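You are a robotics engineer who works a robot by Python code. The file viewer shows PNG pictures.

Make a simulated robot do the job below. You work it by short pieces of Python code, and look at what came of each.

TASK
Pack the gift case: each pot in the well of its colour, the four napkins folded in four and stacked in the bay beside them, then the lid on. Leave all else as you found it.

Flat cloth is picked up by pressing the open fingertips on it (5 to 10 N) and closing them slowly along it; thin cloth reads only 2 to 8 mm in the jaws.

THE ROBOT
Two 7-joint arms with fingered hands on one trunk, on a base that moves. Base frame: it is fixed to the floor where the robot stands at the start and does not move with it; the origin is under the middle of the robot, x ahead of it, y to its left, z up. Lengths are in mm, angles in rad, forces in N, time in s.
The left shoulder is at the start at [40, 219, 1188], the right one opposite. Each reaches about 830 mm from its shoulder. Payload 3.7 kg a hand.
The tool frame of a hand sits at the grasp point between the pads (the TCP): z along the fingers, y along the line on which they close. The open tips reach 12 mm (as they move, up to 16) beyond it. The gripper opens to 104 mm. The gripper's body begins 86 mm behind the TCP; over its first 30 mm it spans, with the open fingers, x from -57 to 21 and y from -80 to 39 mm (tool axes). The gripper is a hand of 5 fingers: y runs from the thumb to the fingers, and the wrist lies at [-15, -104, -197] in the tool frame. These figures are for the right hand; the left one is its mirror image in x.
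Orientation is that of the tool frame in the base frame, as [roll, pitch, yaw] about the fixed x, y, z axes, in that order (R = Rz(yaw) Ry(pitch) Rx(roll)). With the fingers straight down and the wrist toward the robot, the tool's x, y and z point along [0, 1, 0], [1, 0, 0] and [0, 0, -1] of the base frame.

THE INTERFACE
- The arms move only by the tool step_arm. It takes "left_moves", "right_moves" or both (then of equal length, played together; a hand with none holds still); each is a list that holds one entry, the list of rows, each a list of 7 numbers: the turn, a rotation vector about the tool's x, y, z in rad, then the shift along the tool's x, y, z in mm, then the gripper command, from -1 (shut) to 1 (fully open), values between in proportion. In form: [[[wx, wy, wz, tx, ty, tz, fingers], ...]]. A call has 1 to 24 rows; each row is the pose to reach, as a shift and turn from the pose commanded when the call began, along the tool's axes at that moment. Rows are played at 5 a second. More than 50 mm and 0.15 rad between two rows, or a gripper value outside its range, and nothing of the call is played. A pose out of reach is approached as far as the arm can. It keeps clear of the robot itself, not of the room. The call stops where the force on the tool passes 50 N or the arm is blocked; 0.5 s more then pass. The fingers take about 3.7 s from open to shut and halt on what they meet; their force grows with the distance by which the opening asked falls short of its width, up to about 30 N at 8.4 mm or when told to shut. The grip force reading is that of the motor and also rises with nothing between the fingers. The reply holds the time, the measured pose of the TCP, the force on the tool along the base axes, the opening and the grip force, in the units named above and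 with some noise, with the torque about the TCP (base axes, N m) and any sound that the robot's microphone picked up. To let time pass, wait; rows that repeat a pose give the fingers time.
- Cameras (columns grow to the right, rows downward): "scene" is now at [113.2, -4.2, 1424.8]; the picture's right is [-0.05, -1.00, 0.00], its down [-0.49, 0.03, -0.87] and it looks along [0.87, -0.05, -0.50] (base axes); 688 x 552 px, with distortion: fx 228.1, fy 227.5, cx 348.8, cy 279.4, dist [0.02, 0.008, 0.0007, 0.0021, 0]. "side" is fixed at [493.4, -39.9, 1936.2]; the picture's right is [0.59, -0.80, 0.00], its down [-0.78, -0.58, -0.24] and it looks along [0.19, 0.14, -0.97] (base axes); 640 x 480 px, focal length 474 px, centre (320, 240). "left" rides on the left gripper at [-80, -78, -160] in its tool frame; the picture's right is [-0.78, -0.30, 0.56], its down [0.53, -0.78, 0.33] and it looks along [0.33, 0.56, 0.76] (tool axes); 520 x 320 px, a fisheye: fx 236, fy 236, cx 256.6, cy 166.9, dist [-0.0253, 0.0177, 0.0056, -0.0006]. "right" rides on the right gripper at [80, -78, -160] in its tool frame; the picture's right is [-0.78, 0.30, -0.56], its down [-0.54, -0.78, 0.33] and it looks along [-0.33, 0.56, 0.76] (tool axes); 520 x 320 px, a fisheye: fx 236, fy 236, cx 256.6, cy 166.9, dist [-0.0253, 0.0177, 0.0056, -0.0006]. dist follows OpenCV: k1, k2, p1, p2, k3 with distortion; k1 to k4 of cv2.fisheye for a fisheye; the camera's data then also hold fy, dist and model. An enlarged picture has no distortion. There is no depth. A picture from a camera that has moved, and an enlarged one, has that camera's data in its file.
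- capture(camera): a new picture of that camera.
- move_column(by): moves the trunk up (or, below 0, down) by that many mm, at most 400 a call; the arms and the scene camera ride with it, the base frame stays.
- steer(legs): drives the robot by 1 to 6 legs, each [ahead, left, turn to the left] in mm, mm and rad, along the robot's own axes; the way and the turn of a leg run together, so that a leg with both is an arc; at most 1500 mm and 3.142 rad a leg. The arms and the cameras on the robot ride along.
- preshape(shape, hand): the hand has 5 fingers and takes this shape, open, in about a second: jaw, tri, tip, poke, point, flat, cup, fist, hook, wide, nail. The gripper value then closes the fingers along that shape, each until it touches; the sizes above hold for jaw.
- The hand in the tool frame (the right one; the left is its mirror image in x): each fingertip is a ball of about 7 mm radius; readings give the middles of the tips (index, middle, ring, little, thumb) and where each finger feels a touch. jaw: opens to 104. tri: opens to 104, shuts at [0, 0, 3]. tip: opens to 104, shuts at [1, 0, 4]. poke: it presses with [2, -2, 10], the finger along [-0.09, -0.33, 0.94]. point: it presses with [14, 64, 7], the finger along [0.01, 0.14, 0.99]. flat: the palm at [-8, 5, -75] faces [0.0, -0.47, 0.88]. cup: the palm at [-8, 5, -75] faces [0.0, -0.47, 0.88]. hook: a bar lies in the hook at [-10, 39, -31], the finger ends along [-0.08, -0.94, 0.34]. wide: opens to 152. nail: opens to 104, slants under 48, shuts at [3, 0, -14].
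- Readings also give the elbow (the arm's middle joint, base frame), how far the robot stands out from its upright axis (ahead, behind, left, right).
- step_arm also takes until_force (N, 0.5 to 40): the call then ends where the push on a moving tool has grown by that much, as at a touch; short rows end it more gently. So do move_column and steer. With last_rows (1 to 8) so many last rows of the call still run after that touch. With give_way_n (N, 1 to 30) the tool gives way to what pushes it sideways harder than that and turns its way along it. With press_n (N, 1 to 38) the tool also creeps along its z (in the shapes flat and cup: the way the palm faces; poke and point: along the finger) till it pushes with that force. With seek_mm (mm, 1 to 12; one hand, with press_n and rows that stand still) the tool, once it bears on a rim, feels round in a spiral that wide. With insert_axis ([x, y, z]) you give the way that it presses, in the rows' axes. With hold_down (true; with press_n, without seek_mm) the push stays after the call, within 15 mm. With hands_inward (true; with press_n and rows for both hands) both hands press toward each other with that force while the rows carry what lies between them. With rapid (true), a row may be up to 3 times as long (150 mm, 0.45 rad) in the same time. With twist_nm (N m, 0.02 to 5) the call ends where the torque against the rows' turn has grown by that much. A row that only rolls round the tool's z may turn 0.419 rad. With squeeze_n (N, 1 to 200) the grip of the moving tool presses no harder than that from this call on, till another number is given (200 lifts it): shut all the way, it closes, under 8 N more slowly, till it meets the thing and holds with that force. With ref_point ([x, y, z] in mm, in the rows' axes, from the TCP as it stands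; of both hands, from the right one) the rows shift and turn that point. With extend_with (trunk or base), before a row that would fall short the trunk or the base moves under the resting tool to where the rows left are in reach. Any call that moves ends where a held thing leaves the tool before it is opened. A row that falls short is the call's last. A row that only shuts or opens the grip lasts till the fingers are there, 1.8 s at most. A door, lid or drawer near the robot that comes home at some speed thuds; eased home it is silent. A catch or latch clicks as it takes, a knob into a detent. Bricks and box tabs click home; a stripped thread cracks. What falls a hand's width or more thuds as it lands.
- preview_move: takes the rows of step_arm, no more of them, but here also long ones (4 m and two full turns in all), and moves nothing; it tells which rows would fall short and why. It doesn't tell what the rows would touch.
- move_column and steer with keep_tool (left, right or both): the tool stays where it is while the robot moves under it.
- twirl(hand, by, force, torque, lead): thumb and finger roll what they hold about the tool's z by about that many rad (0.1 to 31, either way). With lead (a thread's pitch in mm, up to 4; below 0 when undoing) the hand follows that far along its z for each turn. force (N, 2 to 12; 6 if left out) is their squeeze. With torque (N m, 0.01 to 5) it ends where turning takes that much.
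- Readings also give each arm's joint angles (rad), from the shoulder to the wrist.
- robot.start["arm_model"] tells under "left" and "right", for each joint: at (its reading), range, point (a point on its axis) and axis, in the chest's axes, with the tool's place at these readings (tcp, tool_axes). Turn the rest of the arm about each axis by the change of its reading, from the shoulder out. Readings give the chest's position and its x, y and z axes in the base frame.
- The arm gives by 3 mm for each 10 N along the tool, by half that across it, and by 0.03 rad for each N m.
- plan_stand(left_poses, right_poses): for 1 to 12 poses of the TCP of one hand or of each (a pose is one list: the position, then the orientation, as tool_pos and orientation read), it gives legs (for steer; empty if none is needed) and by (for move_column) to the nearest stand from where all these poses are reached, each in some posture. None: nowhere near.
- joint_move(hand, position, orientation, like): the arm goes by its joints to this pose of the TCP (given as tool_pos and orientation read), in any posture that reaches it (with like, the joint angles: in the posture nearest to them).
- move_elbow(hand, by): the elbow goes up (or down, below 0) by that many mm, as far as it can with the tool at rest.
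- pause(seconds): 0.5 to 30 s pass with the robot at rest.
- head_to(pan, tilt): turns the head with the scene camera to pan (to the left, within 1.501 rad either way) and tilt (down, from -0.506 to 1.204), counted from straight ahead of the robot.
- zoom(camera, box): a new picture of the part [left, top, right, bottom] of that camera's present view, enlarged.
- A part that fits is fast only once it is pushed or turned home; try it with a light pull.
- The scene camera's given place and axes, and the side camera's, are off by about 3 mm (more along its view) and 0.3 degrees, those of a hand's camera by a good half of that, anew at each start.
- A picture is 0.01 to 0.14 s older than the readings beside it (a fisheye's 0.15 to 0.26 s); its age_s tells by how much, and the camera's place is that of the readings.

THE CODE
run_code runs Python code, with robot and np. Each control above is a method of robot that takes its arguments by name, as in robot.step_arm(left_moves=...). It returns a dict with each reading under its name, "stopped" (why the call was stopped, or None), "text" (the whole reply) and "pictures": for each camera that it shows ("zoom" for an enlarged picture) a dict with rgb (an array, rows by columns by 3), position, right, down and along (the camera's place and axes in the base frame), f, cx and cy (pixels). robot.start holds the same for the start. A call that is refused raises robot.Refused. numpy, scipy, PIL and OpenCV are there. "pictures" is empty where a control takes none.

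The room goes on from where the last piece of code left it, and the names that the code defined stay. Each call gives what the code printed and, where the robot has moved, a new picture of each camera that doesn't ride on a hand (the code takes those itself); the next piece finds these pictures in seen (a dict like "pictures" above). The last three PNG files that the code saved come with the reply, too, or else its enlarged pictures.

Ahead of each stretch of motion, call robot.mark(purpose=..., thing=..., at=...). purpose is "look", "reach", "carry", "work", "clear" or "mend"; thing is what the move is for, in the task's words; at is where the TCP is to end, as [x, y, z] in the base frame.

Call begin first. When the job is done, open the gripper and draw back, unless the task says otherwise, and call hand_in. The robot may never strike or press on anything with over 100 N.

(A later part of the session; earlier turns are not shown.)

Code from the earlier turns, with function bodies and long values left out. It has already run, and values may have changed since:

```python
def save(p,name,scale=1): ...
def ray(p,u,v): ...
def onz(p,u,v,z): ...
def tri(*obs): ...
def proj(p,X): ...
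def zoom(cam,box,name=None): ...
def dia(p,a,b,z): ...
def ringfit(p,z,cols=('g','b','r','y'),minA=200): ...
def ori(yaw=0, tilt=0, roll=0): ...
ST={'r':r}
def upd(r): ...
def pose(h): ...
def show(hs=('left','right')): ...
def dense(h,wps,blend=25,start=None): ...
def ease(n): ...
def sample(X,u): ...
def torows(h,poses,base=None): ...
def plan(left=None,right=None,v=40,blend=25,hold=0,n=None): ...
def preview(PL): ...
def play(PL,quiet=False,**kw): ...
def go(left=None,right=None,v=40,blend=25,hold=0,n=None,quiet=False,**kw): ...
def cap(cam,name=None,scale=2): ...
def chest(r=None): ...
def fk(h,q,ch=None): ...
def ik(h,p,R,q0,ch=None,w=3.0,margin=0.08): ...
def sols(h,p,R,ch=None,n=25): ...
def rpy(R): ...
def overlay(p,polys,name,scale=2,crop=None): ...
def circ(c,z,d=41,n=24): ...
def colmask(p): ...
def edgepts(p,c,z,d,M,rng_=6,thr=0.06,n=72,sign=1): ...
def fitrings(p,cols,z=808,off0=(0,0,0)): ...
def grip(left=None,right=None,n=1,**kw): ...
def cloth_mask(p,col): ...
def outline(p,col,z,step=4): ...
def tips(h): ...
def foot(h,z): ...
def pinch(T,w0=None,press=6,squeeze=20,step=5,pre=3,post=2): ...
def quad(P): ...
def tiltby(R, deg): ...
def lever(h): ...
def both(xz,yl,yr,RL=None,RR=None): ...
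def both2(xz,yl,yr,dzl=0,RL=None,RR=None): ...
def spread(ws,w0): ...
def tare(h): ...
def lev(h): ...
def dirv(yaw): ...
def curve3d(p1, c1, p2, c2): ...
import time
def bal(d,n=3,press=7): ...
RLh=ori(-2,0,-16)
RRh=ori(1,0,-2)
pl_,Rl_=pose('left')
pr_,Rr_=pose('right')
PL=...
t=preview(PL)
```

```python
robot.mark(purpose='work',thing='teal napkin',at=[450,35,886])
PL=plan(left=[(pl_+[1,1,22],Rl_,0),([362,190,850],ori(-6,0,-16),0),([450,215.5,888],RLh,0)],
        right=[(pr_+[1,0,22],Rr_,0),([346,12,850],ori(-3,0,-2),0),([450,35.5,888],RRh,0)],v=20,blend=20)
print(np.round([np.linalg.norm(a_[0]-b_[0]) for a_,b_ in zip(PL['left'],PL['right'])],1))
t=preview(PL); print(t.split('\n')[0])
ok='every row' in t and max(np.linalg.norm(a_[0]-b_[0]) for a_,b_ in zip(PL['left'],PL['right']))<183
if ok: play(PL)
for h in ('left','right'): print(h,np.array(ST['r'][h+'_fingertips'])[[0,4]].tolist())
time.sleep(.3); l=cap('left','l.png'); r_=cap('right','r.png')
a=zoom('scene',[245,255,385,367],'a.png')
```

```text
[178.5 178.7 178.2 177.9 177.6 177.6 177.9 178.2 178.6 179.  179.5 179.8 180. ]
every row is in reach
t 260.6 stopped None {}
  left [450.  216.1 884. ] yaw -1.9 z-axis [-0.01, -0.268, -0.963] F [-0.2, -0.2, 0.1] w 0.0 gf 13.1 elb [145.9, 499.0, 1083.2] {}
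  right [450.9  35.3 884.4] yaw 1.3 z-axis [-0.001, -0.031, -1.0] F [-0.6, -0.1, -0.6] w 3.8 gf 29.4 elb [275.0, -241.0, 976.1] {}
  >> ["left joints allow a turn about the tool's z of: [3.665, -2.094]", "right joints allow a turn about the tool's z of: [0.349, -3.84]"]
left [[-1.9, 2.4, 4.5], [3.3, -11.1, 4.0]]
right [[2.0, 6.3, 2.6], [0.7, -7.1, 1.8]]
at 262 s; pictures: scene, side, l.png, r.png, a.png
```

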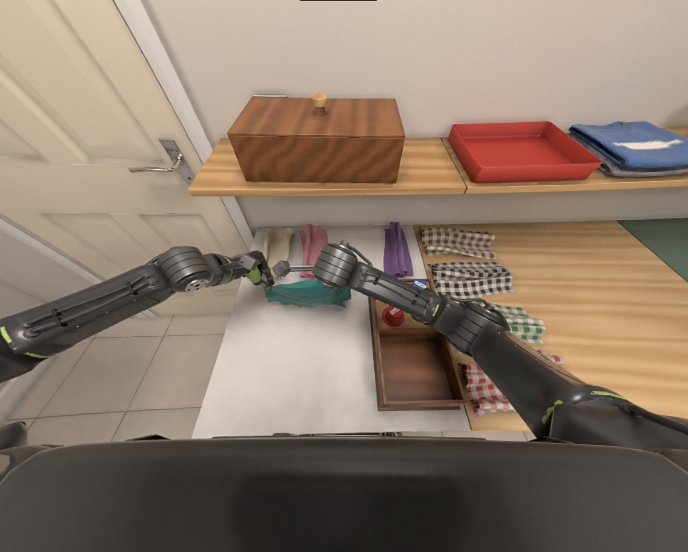

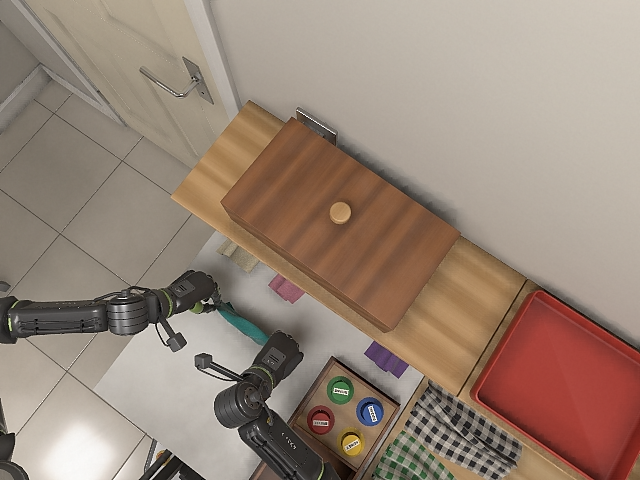

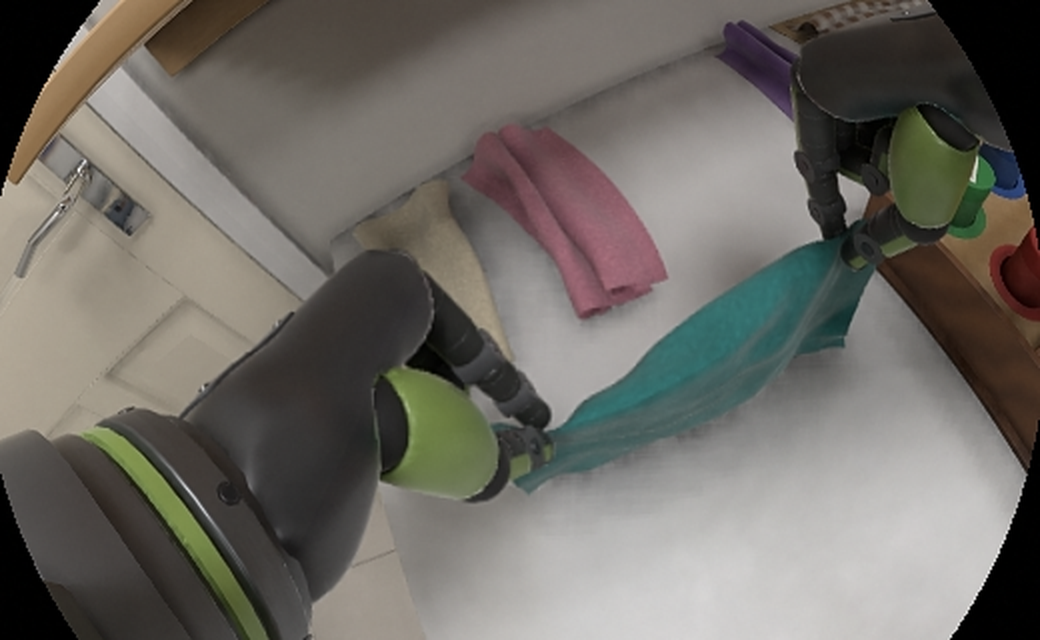

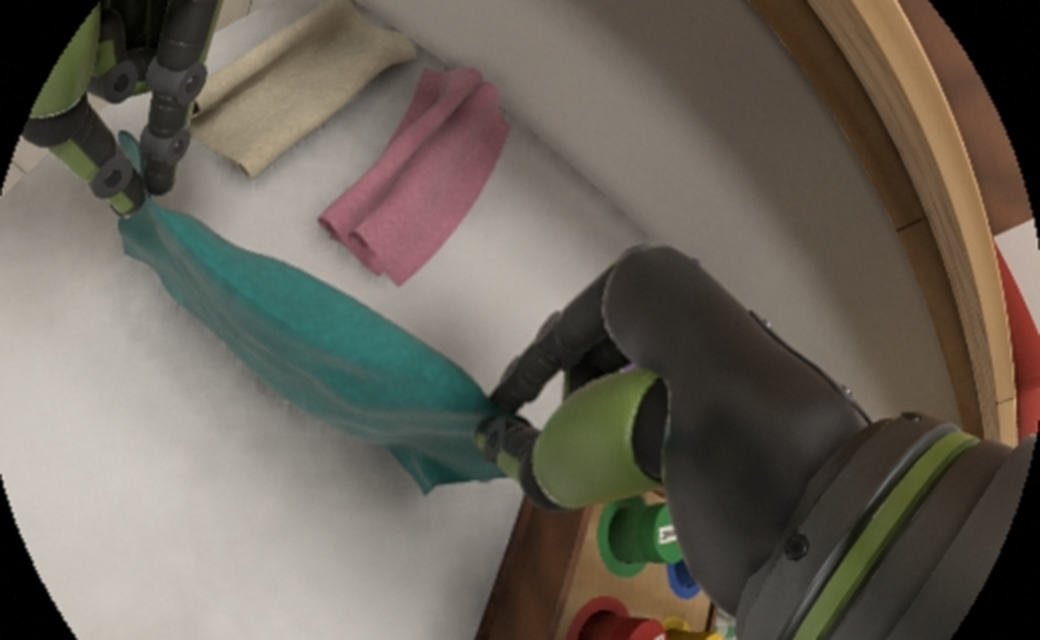

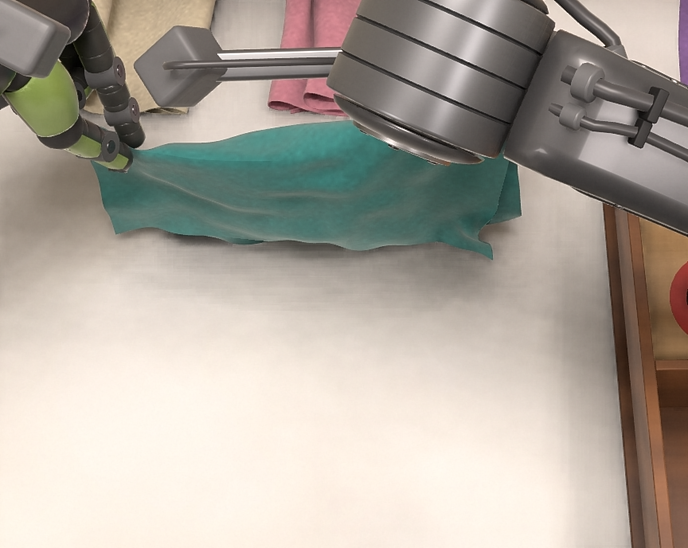

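```python
print(tri((a,492,260),(r_,425/2,494/2)))
print(tri((a,492,260),(l,845/2,347/2)))
print(tri((a,116,234),(l,528/2,492/2)))
print(tri((a,116,234),(r_,125/2,252/2)))
print(tri((a,521,216),(l,868/2,280/2)))
s=zoom('side',[190,270,330,375],'s.png')
a2=zoom('scene',[260,270,360,320],'a2.png')
```

```text
(array([430.66,  11.04, 774.3 ]), array([2.95, 2.95]))
(array([436.81,  12.26, 760.39]), array([1.41, 1.41]))
(array([454.2 , 254.23, 760.69]), array([1.42, 1.42]))
(array([459.78, 258.16, 747.71]), array([2.42, 2.42]))
(array([450.46,  -7.14, 802.19]), array([6.66, 6.66]))
at 262 s; pictures: s.png, a2.png
```

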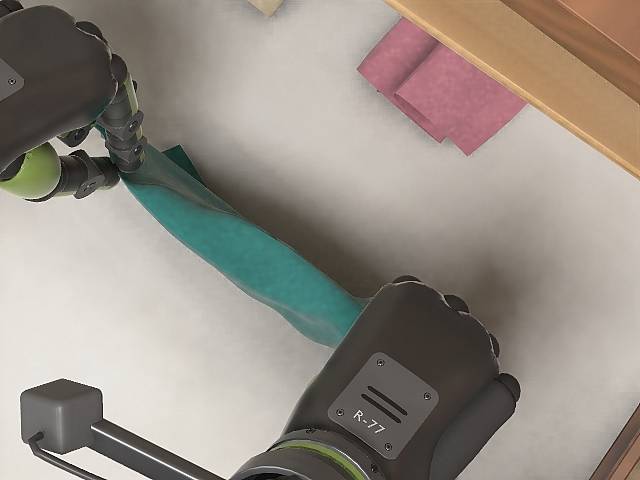

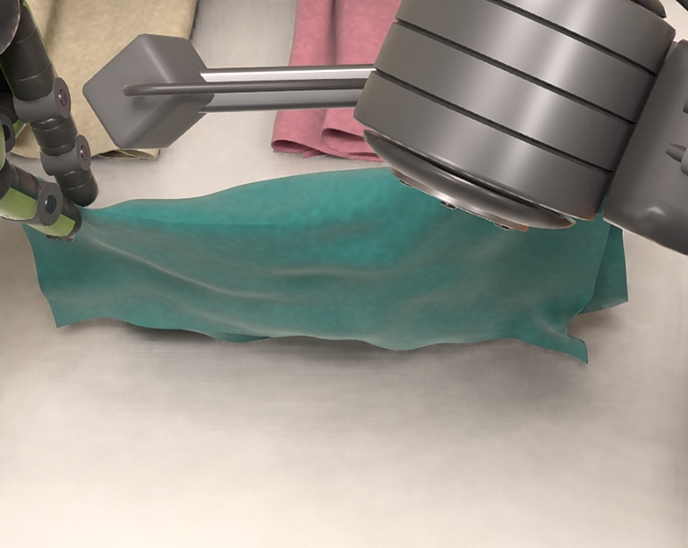

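```python
robot.mark(purpose='work',thing='teal napkin',at=[292,35,779])
def lay2(xzt,yl,yr,yawl=-2,yawr=1,rl=-16,rr=-2,w=0):
    return dict(left=[([x,yl,z],ori(yawl,t,rl),w) for x,z,t in xzt],right=[([x,yr,z],ori(yawr,t,rr),w) for x,z,t in xzt])
PL=plan(**lay2([(448,893,0),(428,884,2),(398,867,6),(308,791,16),(292,779,18)],216,35.3),v=14,blend=10)
t=preview(PL); print(t.split('\n')[0],len(PL['left']))
if 'every row' in t: play(PL)
for h in ('left','right'): print(h,np.array(ST['r'][h+'_fingertips'])[[0,4]].tolist())
time.sleep(.3); l=cap('left','l.png'); r_=cap('right','r.png')
a=zoom('scene',[245,285,385,397],'a.png')
```

```text
every row is in reach 17
t 265.9 stopped None {}
  left [290.7 214.9 780.5] yaw -1.8 z-axis [0.281, -0.288, -0.916] F [0.1, 0.1, 0.3] w 0.0 gf 14.1 elb [36.2, 517.0, 1079.1] {}
  right [290.1  35.7 779.7] yaw 1.1 z-axis [0.301, -0.034, -0.953] F [0.1, 0.0, -0.4] w 3.8 gf 29.6 elb [170.0, -265.0, 903.0] {}
  >> ["left joints allow a turn about the tool's z of: [0.698, -1.745]", "right joints allow a turn about the tool's z of: [0.873, -2.269]"]
left [[-1.9, 2.4, 4.5], [3.3, -11.1, 4.0]]
right [[2.0, 6.3, 2.6], [1.0, -6.2, 2.6]]
at 267 s; pictures: scene, side, l.png, r.png, a.png
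```

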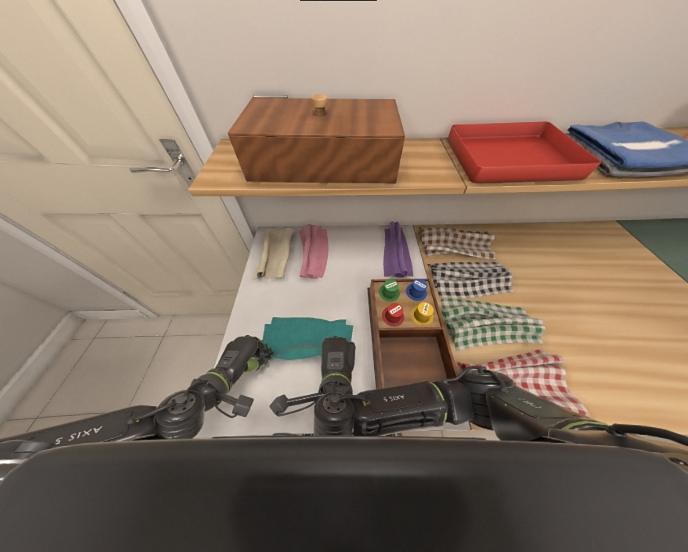

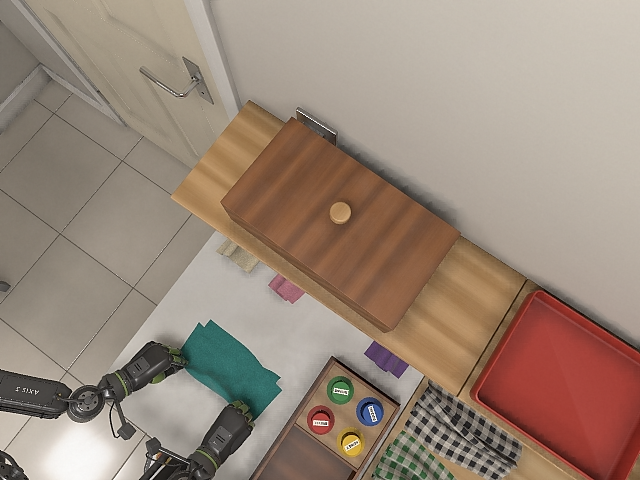

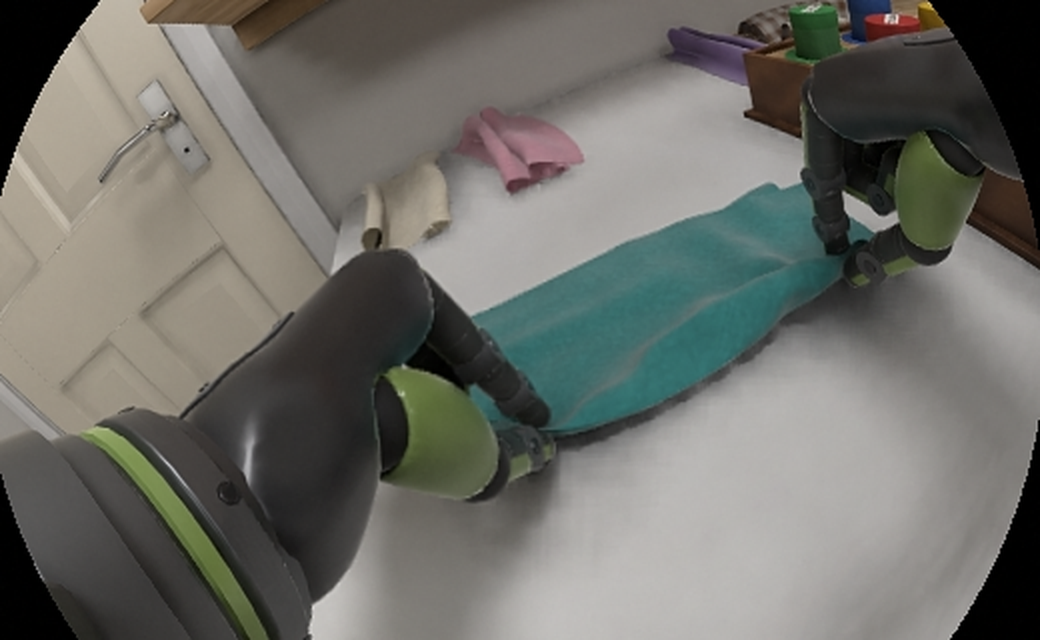

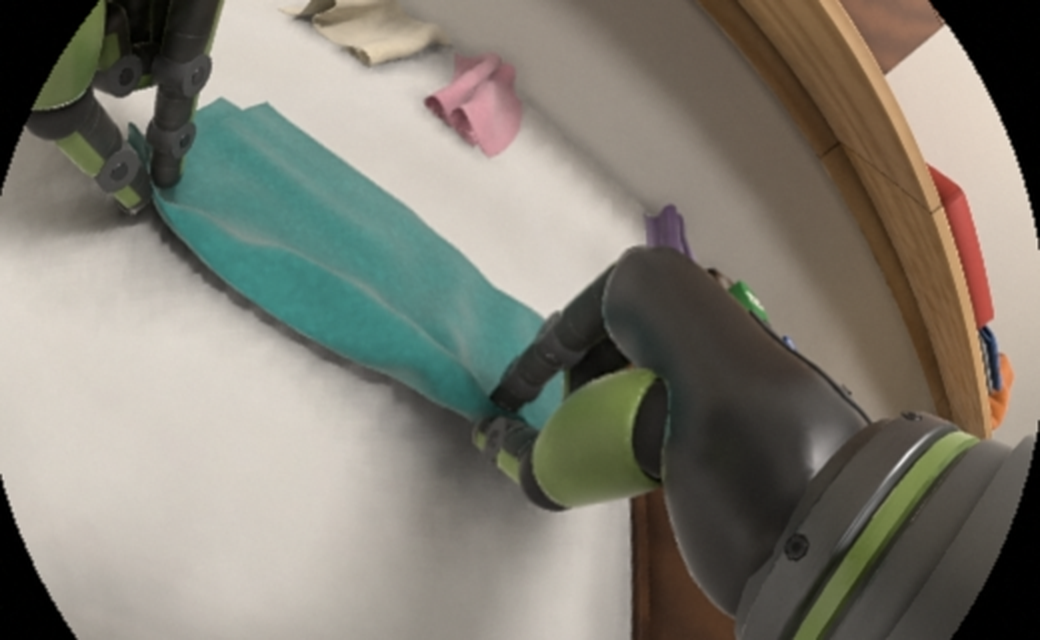

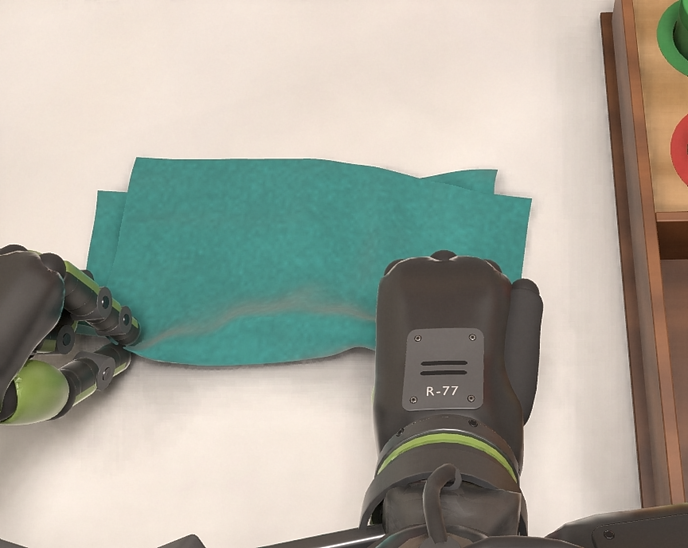

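```python
robot.mark(purpose='clear',thing='teal napkin',at=[275,35,815])
def lay2w(xztw,yl,yr,yawl=-2,yawr=1,rl=-16,rr=-2):
    return dict(left=[([x,yl,z],ori(yawl,t,rl),w) for x,z,t,w in xztw],right=[([x,yr,z],ori(yawr,t,rr),w) for x,z,t,w in xztw])
rows=[(289,779,18,20),(285,779,17,20),(279,779,15,20),(272,779.5,13,20),(265,781,11,20),(260,788,9,20),(260,802,6,20),(264,815,3,20),(268,822,0,20)]
W=lay2w(rows,215,35.5); PL={h:[(np.array(p,float),R,w) for p,R,w in W[h]] for h in W}
t=preview(PL); print(t.split('\n')[0],len(PL['left']))
if 'every row' in t: play(PL)
for h in ('left','right'): print(h,np.array(ST['r'][h+'_fingertips'])[[0,4]].tolist())
time.sleep(.3); l=cap('left','l.png'); s=zoom('side',[160,300,310,412],'s.png')
a=zoom('scene',[245,285,385,397],'a.png')
```

```text
every row is in reach 9
t 269.4 stopped None {}
  left [268.6 215.4 822. ] yaw -2.1 z-axis [-0.003, -0.281, -0.96] F [-0.2, -0.4, 0.0] w 21.5 gf 0.0 elb [55.0, 531.0, 1128.1] {}
  right [268.1  35.1 822.2] yaw 0.6 z-axis [0.004, -0.033, -0.999] F [0.0, -0.2, -0.3] w 20.9 gf 0.1 elb [160.9, -242.2, 895.9] {}
  >> ["left joints allow a turn about the tool's z of: [0.524, 0.0]", "right joints allow a turn about the tool's z of: [0.349, -5.061]"]
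left [[0.5, 16.6, 4.2], [0.4, -17.7, 3.6]]
right [[-0.3, 17.9, 4.3], [-0.7, -18.2, 3.5]]
at 269 s; pictures: scene, side, l.png, s.png, a.png
```

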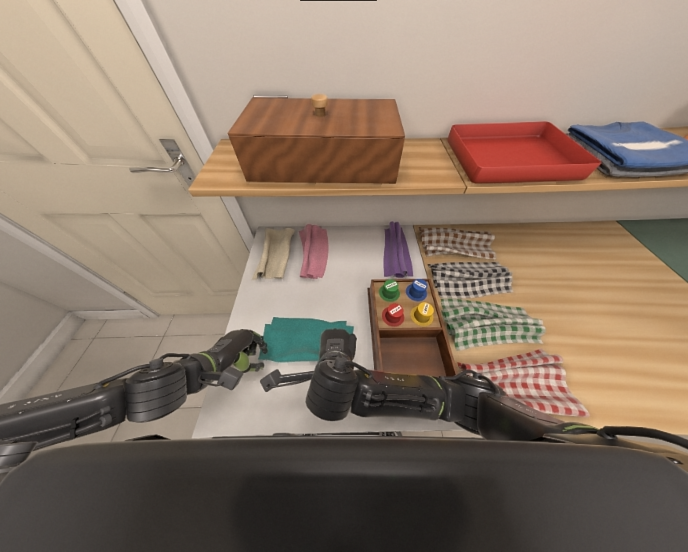

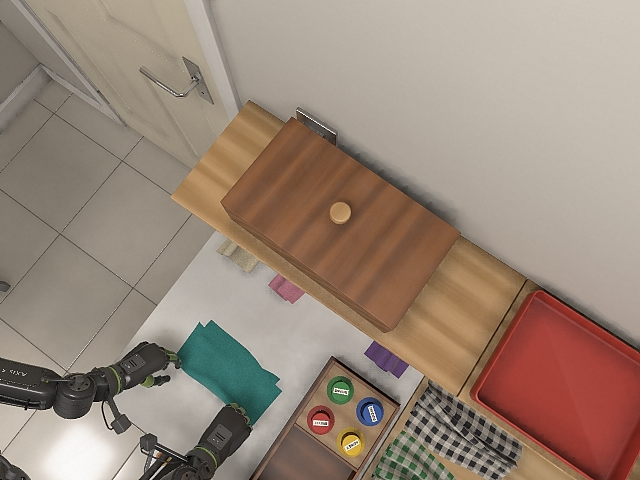

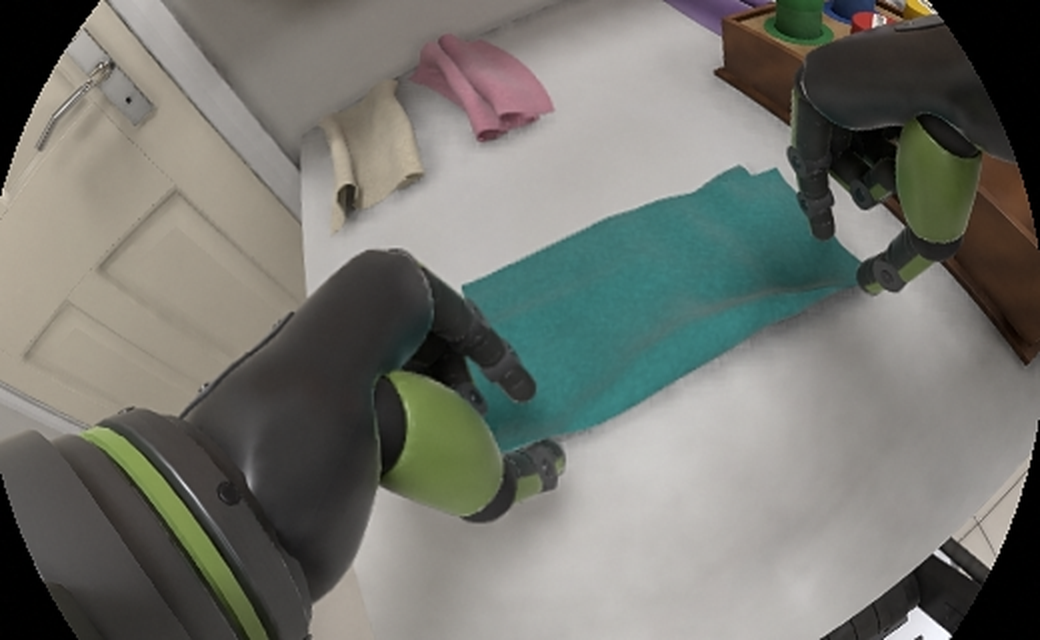

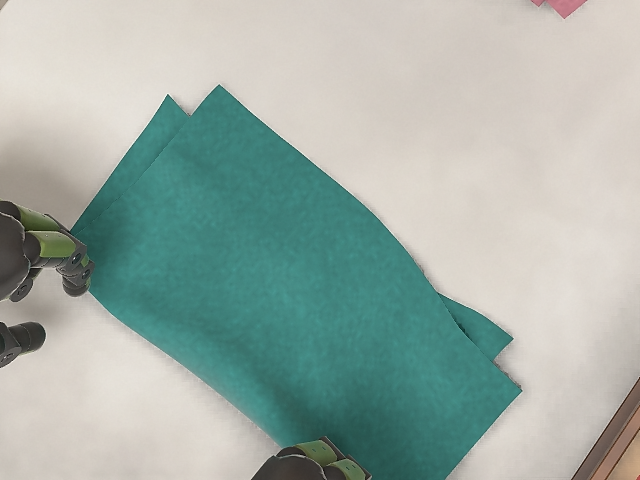

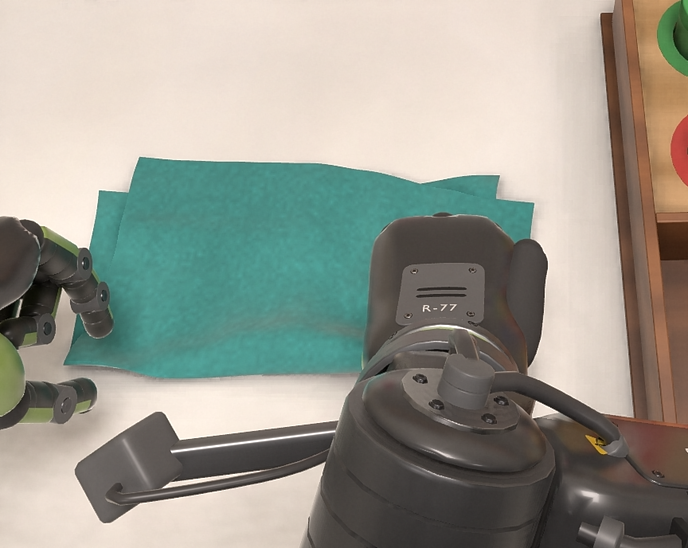

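```python
K={}
for nm,pa,ps in [('TL',(139,157),(219,84)),('BL',(99,190),(168,94)),('BR',(500,176),(513,339)),('TR',(535,203),(522,390))]:
    K[nm]=onz(a,*pa,756); print(nm,K[nm].round(1),onz(s,*ps,756).round(1))
print('foldL',onz(a,63,365,757).round(1),'fold mid',onz(a,250,377,760).round(1),'cross',onz(a,421,184,756).round(1))
print('left cam TL',onz(l,462/2,286/2,760).round(1),'BR',onz(l,741/2,166/2,760).round(1),'TR',onz(l,776/2,169/2,760).round(1))
r_=cap('right','r.png')
```

```text
TL [405.9 232.8 756. ] [405.1 227.8 756. ]
BL [383.7 252.9 756. ] [383.2 247.8 756. ]
BR [393.6   7.9 756. ] [393.8   4.9 756. ]
TR [375.8 -13.5 756. ] [375.2 -15.8 756. ]
foldL [278.2 249.9 757. ] fold mid [271.1 144.5 760. ] cross [388.1  56.3 756. ]
left cam TL [406.9 230.8 760. ] BR [393.4  12.  760. ] TR [377.2  -8.8 760. ]
at 269 s; pictures: r.png
```

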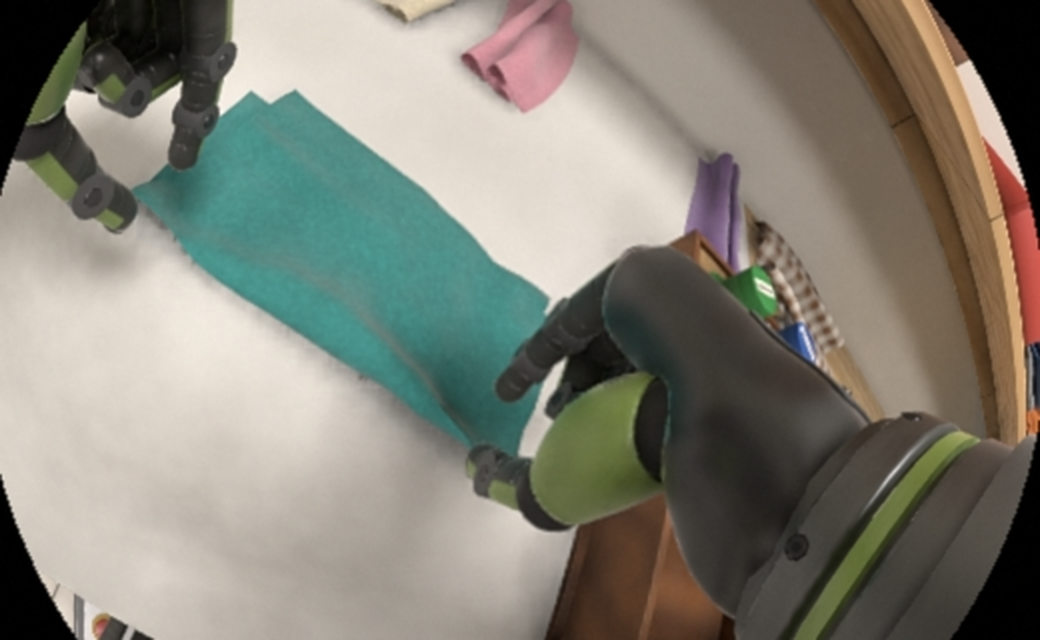

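```python
def attip(h,T,R,k=0):
    return np.array(T,float)-R@np.array(ST['r'][h+'_fingertips'][k])
robot.mark(purpose='mend',thing='teal napkin',at=[385,220,772])
RLi=ori(0,-14,-14); RRi=ori(0,-14,5)
tl_=attip('left',[400,220.5,775],RLi); tr_=attip('right',[389.6,9.4,775],RRi); print(tl_,tr_)
PL=plan(left=[(tl_+[-15,0,32],RLi,20),(tl_,RLi,20)],right=[(tr_+[-15,0,32],RRi,20),(tr_,RRi,20)],v=28,blend=18)
t=preview(PL); print(t.split('\n')[0],len(PL['left']))
if 'every row' in t: play(PL)
print(tips('left')[[0,4]].round(1),tips('right')[[0,4]].round(1))
time.sleep(.3)
l=zoom('left',[200,130,330,260]); r_=zoom('right',[190,130,320,260])
overlay(l,[foot('left',760)],'l.png',1); overlay(r_,[foot('right',760)],'r.png',1)
a=zoom('scene',[245,285,385,397],'a.png')
```

```text
[384.91 221.03 783.09] [373.27   9.32 783.51]
every row is in reach 7
t 271.6 stopped None {}
  left [385.  221.4 781.9] yaw 0.3 z-axis [-0.236, -0.239, -0.942] F [0.0, -0.3, 0.0] w 21.5 gf 0.0 elb [128.2, 489.0, 1045.9] {}
  right [373.9   9.2 783.3] yaw 0.1 z-axis [-0.24, 0.085, -0.967] F [-0.1, 0.2, -0.1] w 20.9 gf 0.1 elb [185.1, -271.1, 911.9] {}
  >> ["left joints allow a turn about the tool's z of: [3.491, -2.269]", "right joints allow a turn about the tool's z of: [0.524, -4.014]"]
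[[400.1 221.  773.8]
 [367.  220.8 782.7]] [[390.2   9.3 774.8]
 [355.4   8.8 784.2]]
at 272 s; pictures: scene, side, l.png, r.png, a.png
```

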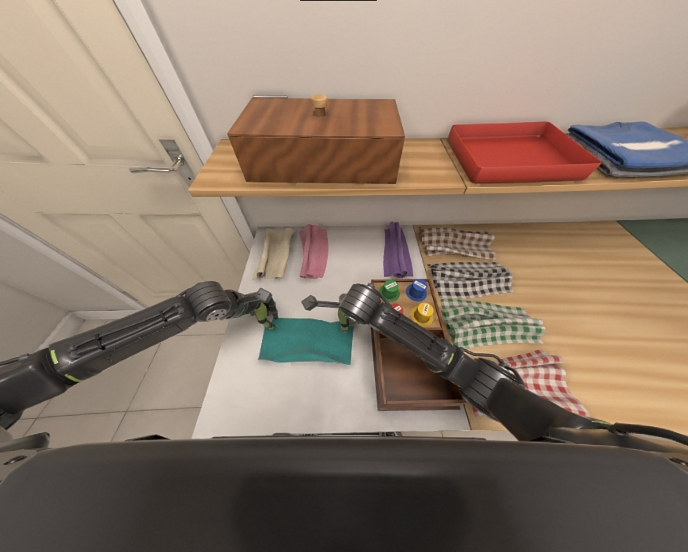

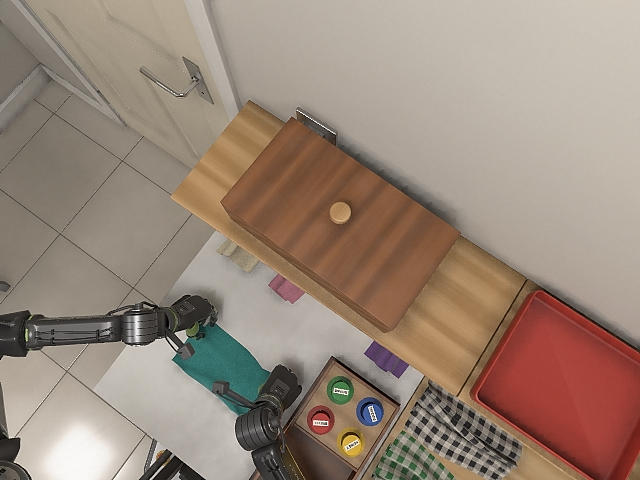

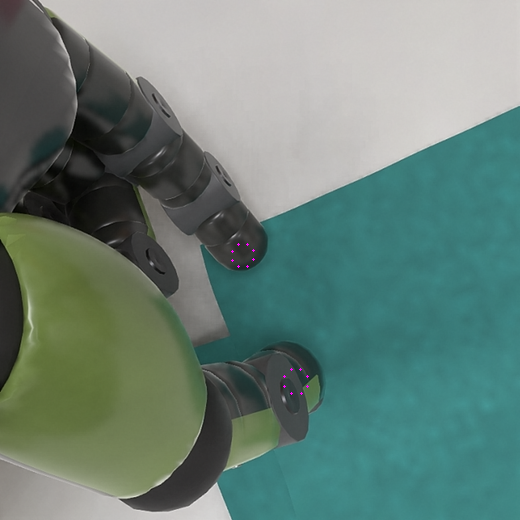

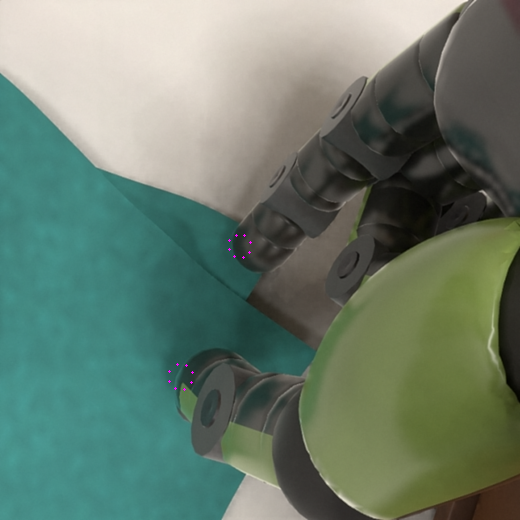

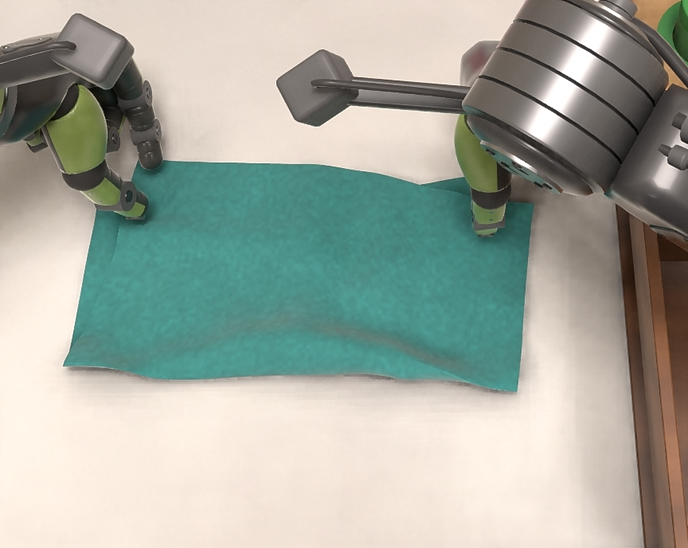

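```python
pl_,Rl_=pose('left'); pr_,Rr_=pose('right')
u=np.r_[0,0,0,0,ease(7)]; dz=np.r_[0.5,0.95,np.ones(9)]
PL={'left':[(pl_+np.array([-6*k,11*k,-7.5*z]),Rl_,20) for k,z in zip(u,dz)],'right':[(pr_+np.array([-6*k,-11*k,-8*z]),Rr_,20) for k,z in zip(u,dz)]}
play(PL,press_n=4)
time.sleep(.3)
l=zoom('left',[200,130,330,260],'l.png'); r_=zoom('right',[190,130,320,260],'r.png')
a=zoom('scene',[245,285,385,397],'a.png')
```

```text
t 274.3 stopped None {}
  left [379.3 230.5 776. ] yaw 0.1 z-axis [-0.228, -0.242, -0.943] F [0.0, -1.5, 5.9] w 20.0 gf 0.1 elb [120.0, 494.0, 1052.0] {}
  right [368.1  -0.3 775.1] yaw 0.2 z-axis [-0.233, 0.089, -0.968] F [0.2, 1.1, 4.7] w 23.5 gf 0.2 elb [176.1, -280.9, 909.1] {'right_touch': [[3.1, 19.1, 12.8], None, None, None, None]}
  >> ["left joints allow a turn about the tool's z of: [3.491, -2.269]", "right joints allow a turn about the tool's z of: [0.524, -4.014]"]
at 274 s; pictures: scene, side, l.png, r.png, a.png
```

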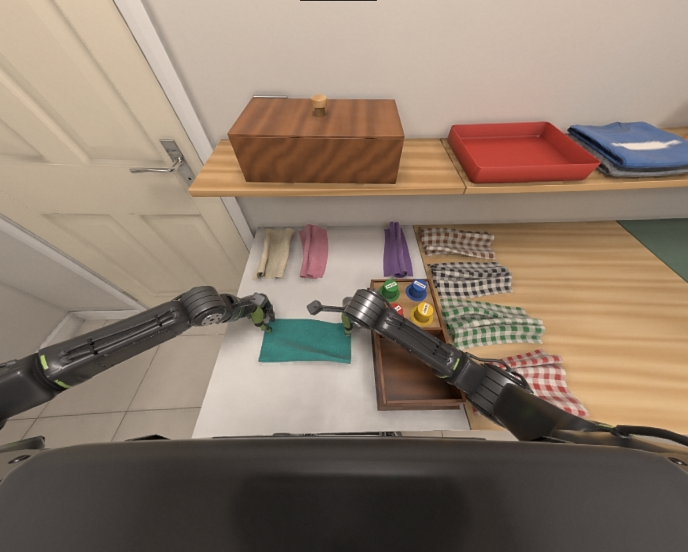

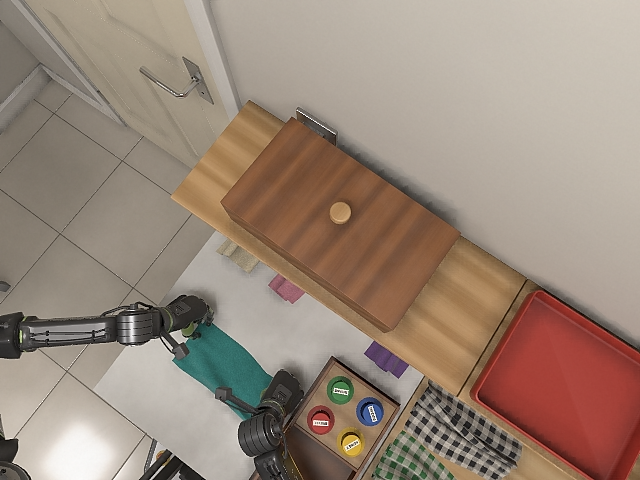

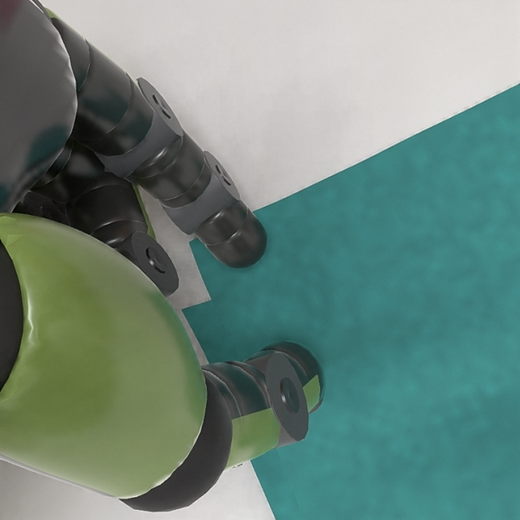

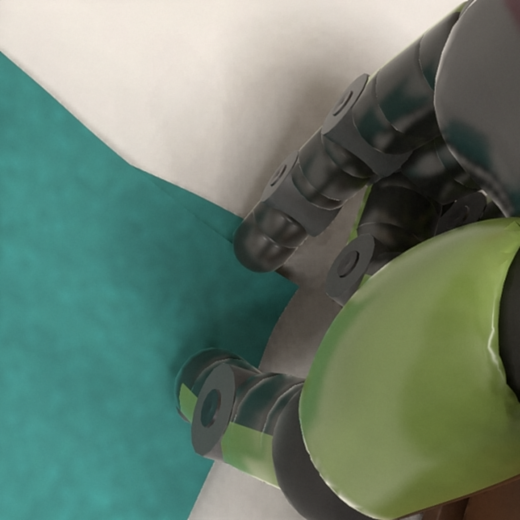

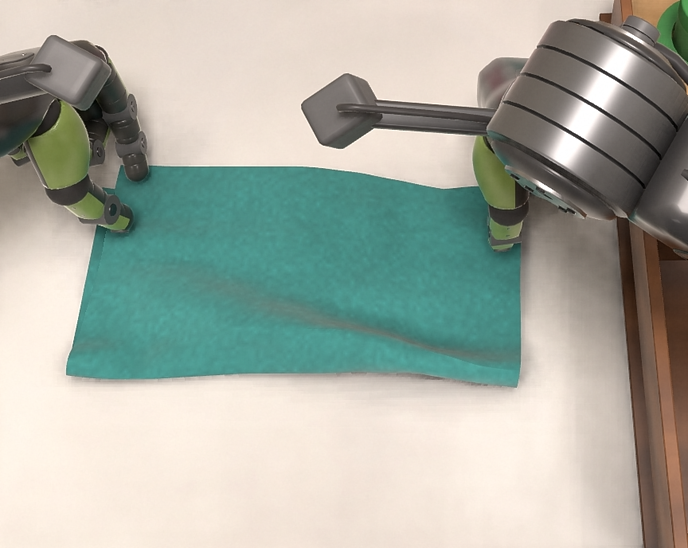

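```python
pl_,Rl_=pose('left'); pr_,Rr_=pose('right')
PL={'left':[(pl_+d,Rl_,20) for d in np.array([[-1.5,2,0],[-3.5,4.5,0],[-5,6.5,0],[-5,6.5,3],[-5,7,11],[-4,10,24]])],
    'right':[(pr_+d,Rr_,20) for d in np.array([[0,0,0],[0,0,0],[0,0,0],[0,0,3],[0,0,11],[-2,3,24]])]}
play(PL,quiet=True)
robot.mark(purpose='reach',thing='teal napkin',at=[332,120,800])
PL=plan(left=[([395,275,840],ori(0,-6,-16),20),([420,310,850],ori(0,0,-18),14)],
        right=[([350,50,825],ori(40,-6,3),45),([332,118,812],ori(88,0,0),56)],v=36,blend=25)
t=preview(PL); print(t,len(PL['left']))
if 'every row' in t: play(PL)
time.sleep(.3); l=cap('left','l.png'); r_=cap('right','r.png')
a=zoom('scene',[245,285,385,397],'a.png')
```

```text
every row is in reach
left fingertips at the last pose, as now bent (base frame): [[438.0, 308.0, 846.0], [416.0, 331.0, 892.0], [413.0, 350.0, 896.0], [412.0, 363.0, 898.0], [402.0, 308.0, 847.0]]
right fingertips at the last pose, as now bent (base frame): [[332.0, 135.0, 806.0], [341.0, 113.0, 859.0], [356.0, 110.0, 867.0], [368.0, 108.0, 874.0], [331.0, 100.0, 809.0]] 15
t 279.6 stopped None {}
  left [420.1 309.  850.1] yaw -0.0 z-axis [-0.005, -0.306, -0.952] F [0.0, -0.1, -0.1] w 14.2 gf 0.1 elb [80.1, 529.1, 1131.1] {}
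  right [331.6 117.8 811.6] yaw 88.1 z-axis [0.001, -0.002, -1.0] F [1.6, -0.6, -0.2] w 55.1 gf 0.1 elb [259.1, -267.0, 964.0] {}
  >> ["left joints allow a turn about the tool's z of: [0.175, -2.443]", "right joints allow a turn about the tool's z of: [1.396, -2.094]"]
at 280 s; pictures: scene, side, l.png, r.png, a.png
```

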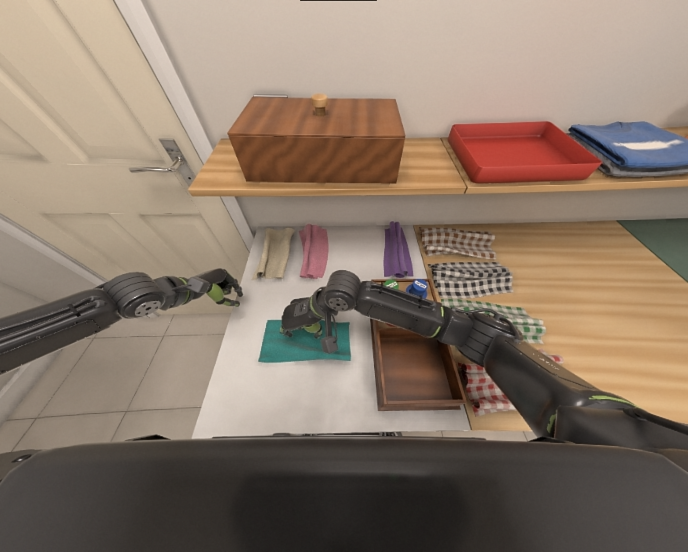

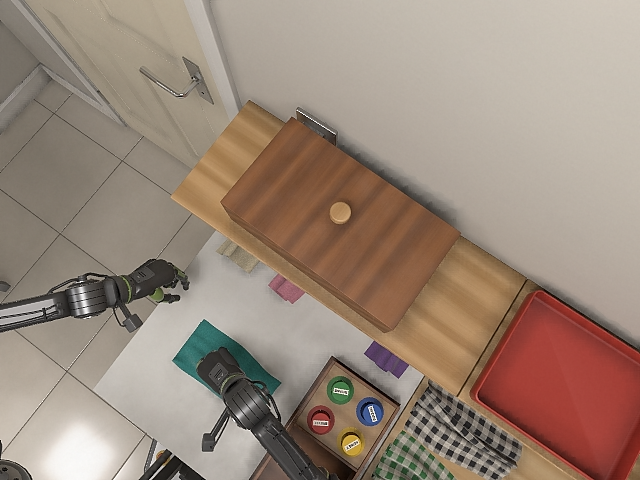

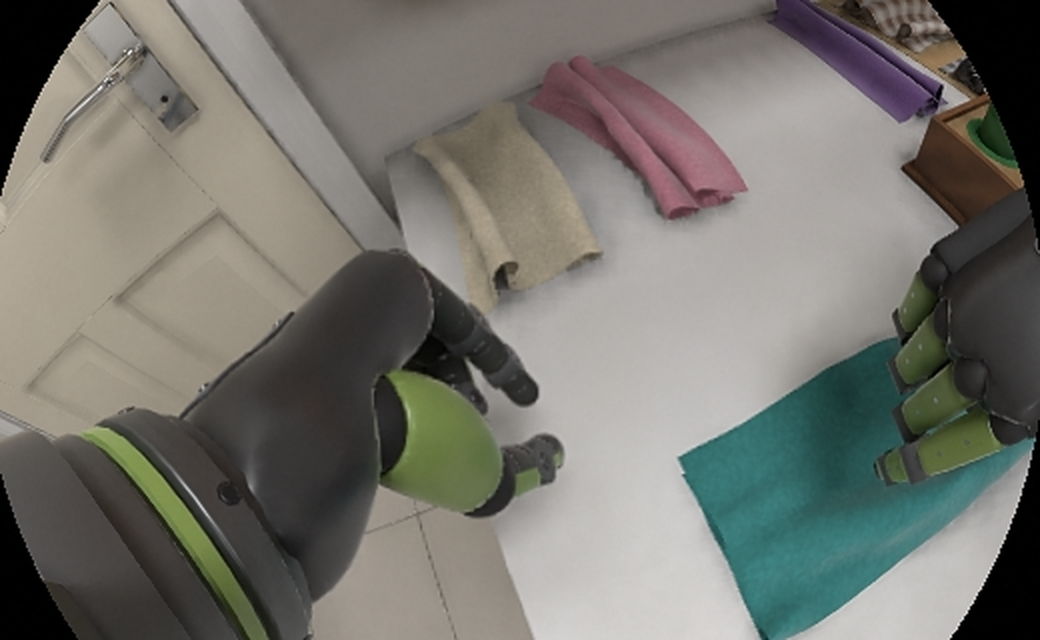

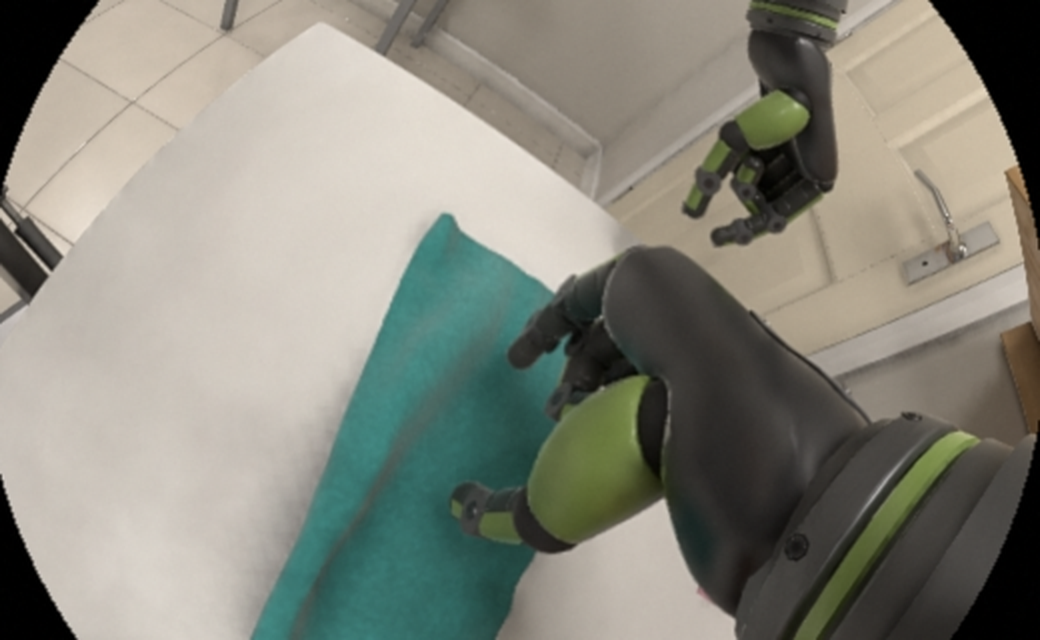

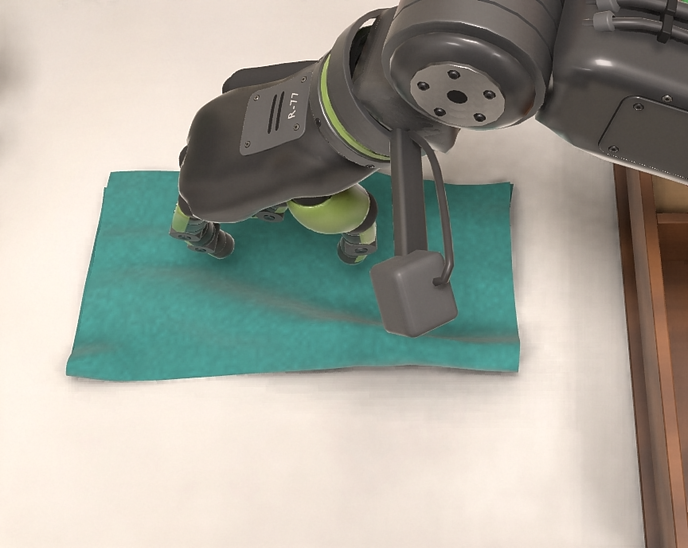

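```python
Q=dict(TL=(111,172),BL=(103,187),FL=(66,376),FR=(519,373),TR=(511,184),BR=(514,183))
for k,v in Q.items(): print(k,onz(a,*v,757).round(1))
T=tips('right'); print(T[[0,4]].round(1))
print('index seen',onz(a,222,246,T[0,2]-5).round(1),'thumb seen',onz(a,352,251,T[4,2]-5).round(1))
overlay(a,[T[[0,4]]-np.array([1.5,-6.5,5])],'a.png',1)
b=zoom('scene',[360,315,480,420],'b.png')
s=zoom('side',[240,380,380,480],'s.png')
```

```text
TL [395.8 247.6 757. ]
BL [385.8 250.4 757. ]
FL [273.  246.8 757. ]
FR [275.1  -3.2 757. ]
TR [388.4   1.3 757. ]
BR [389.   -0.5 757. ]
[[333.3 152.1 806.9]
 [330.   82.  809.4]]
index seen [330.2 160.1 801.9] thumb seen [326.6  88.1 804.4]
at 280 s; pictures: a.png, b.png, s.png
```

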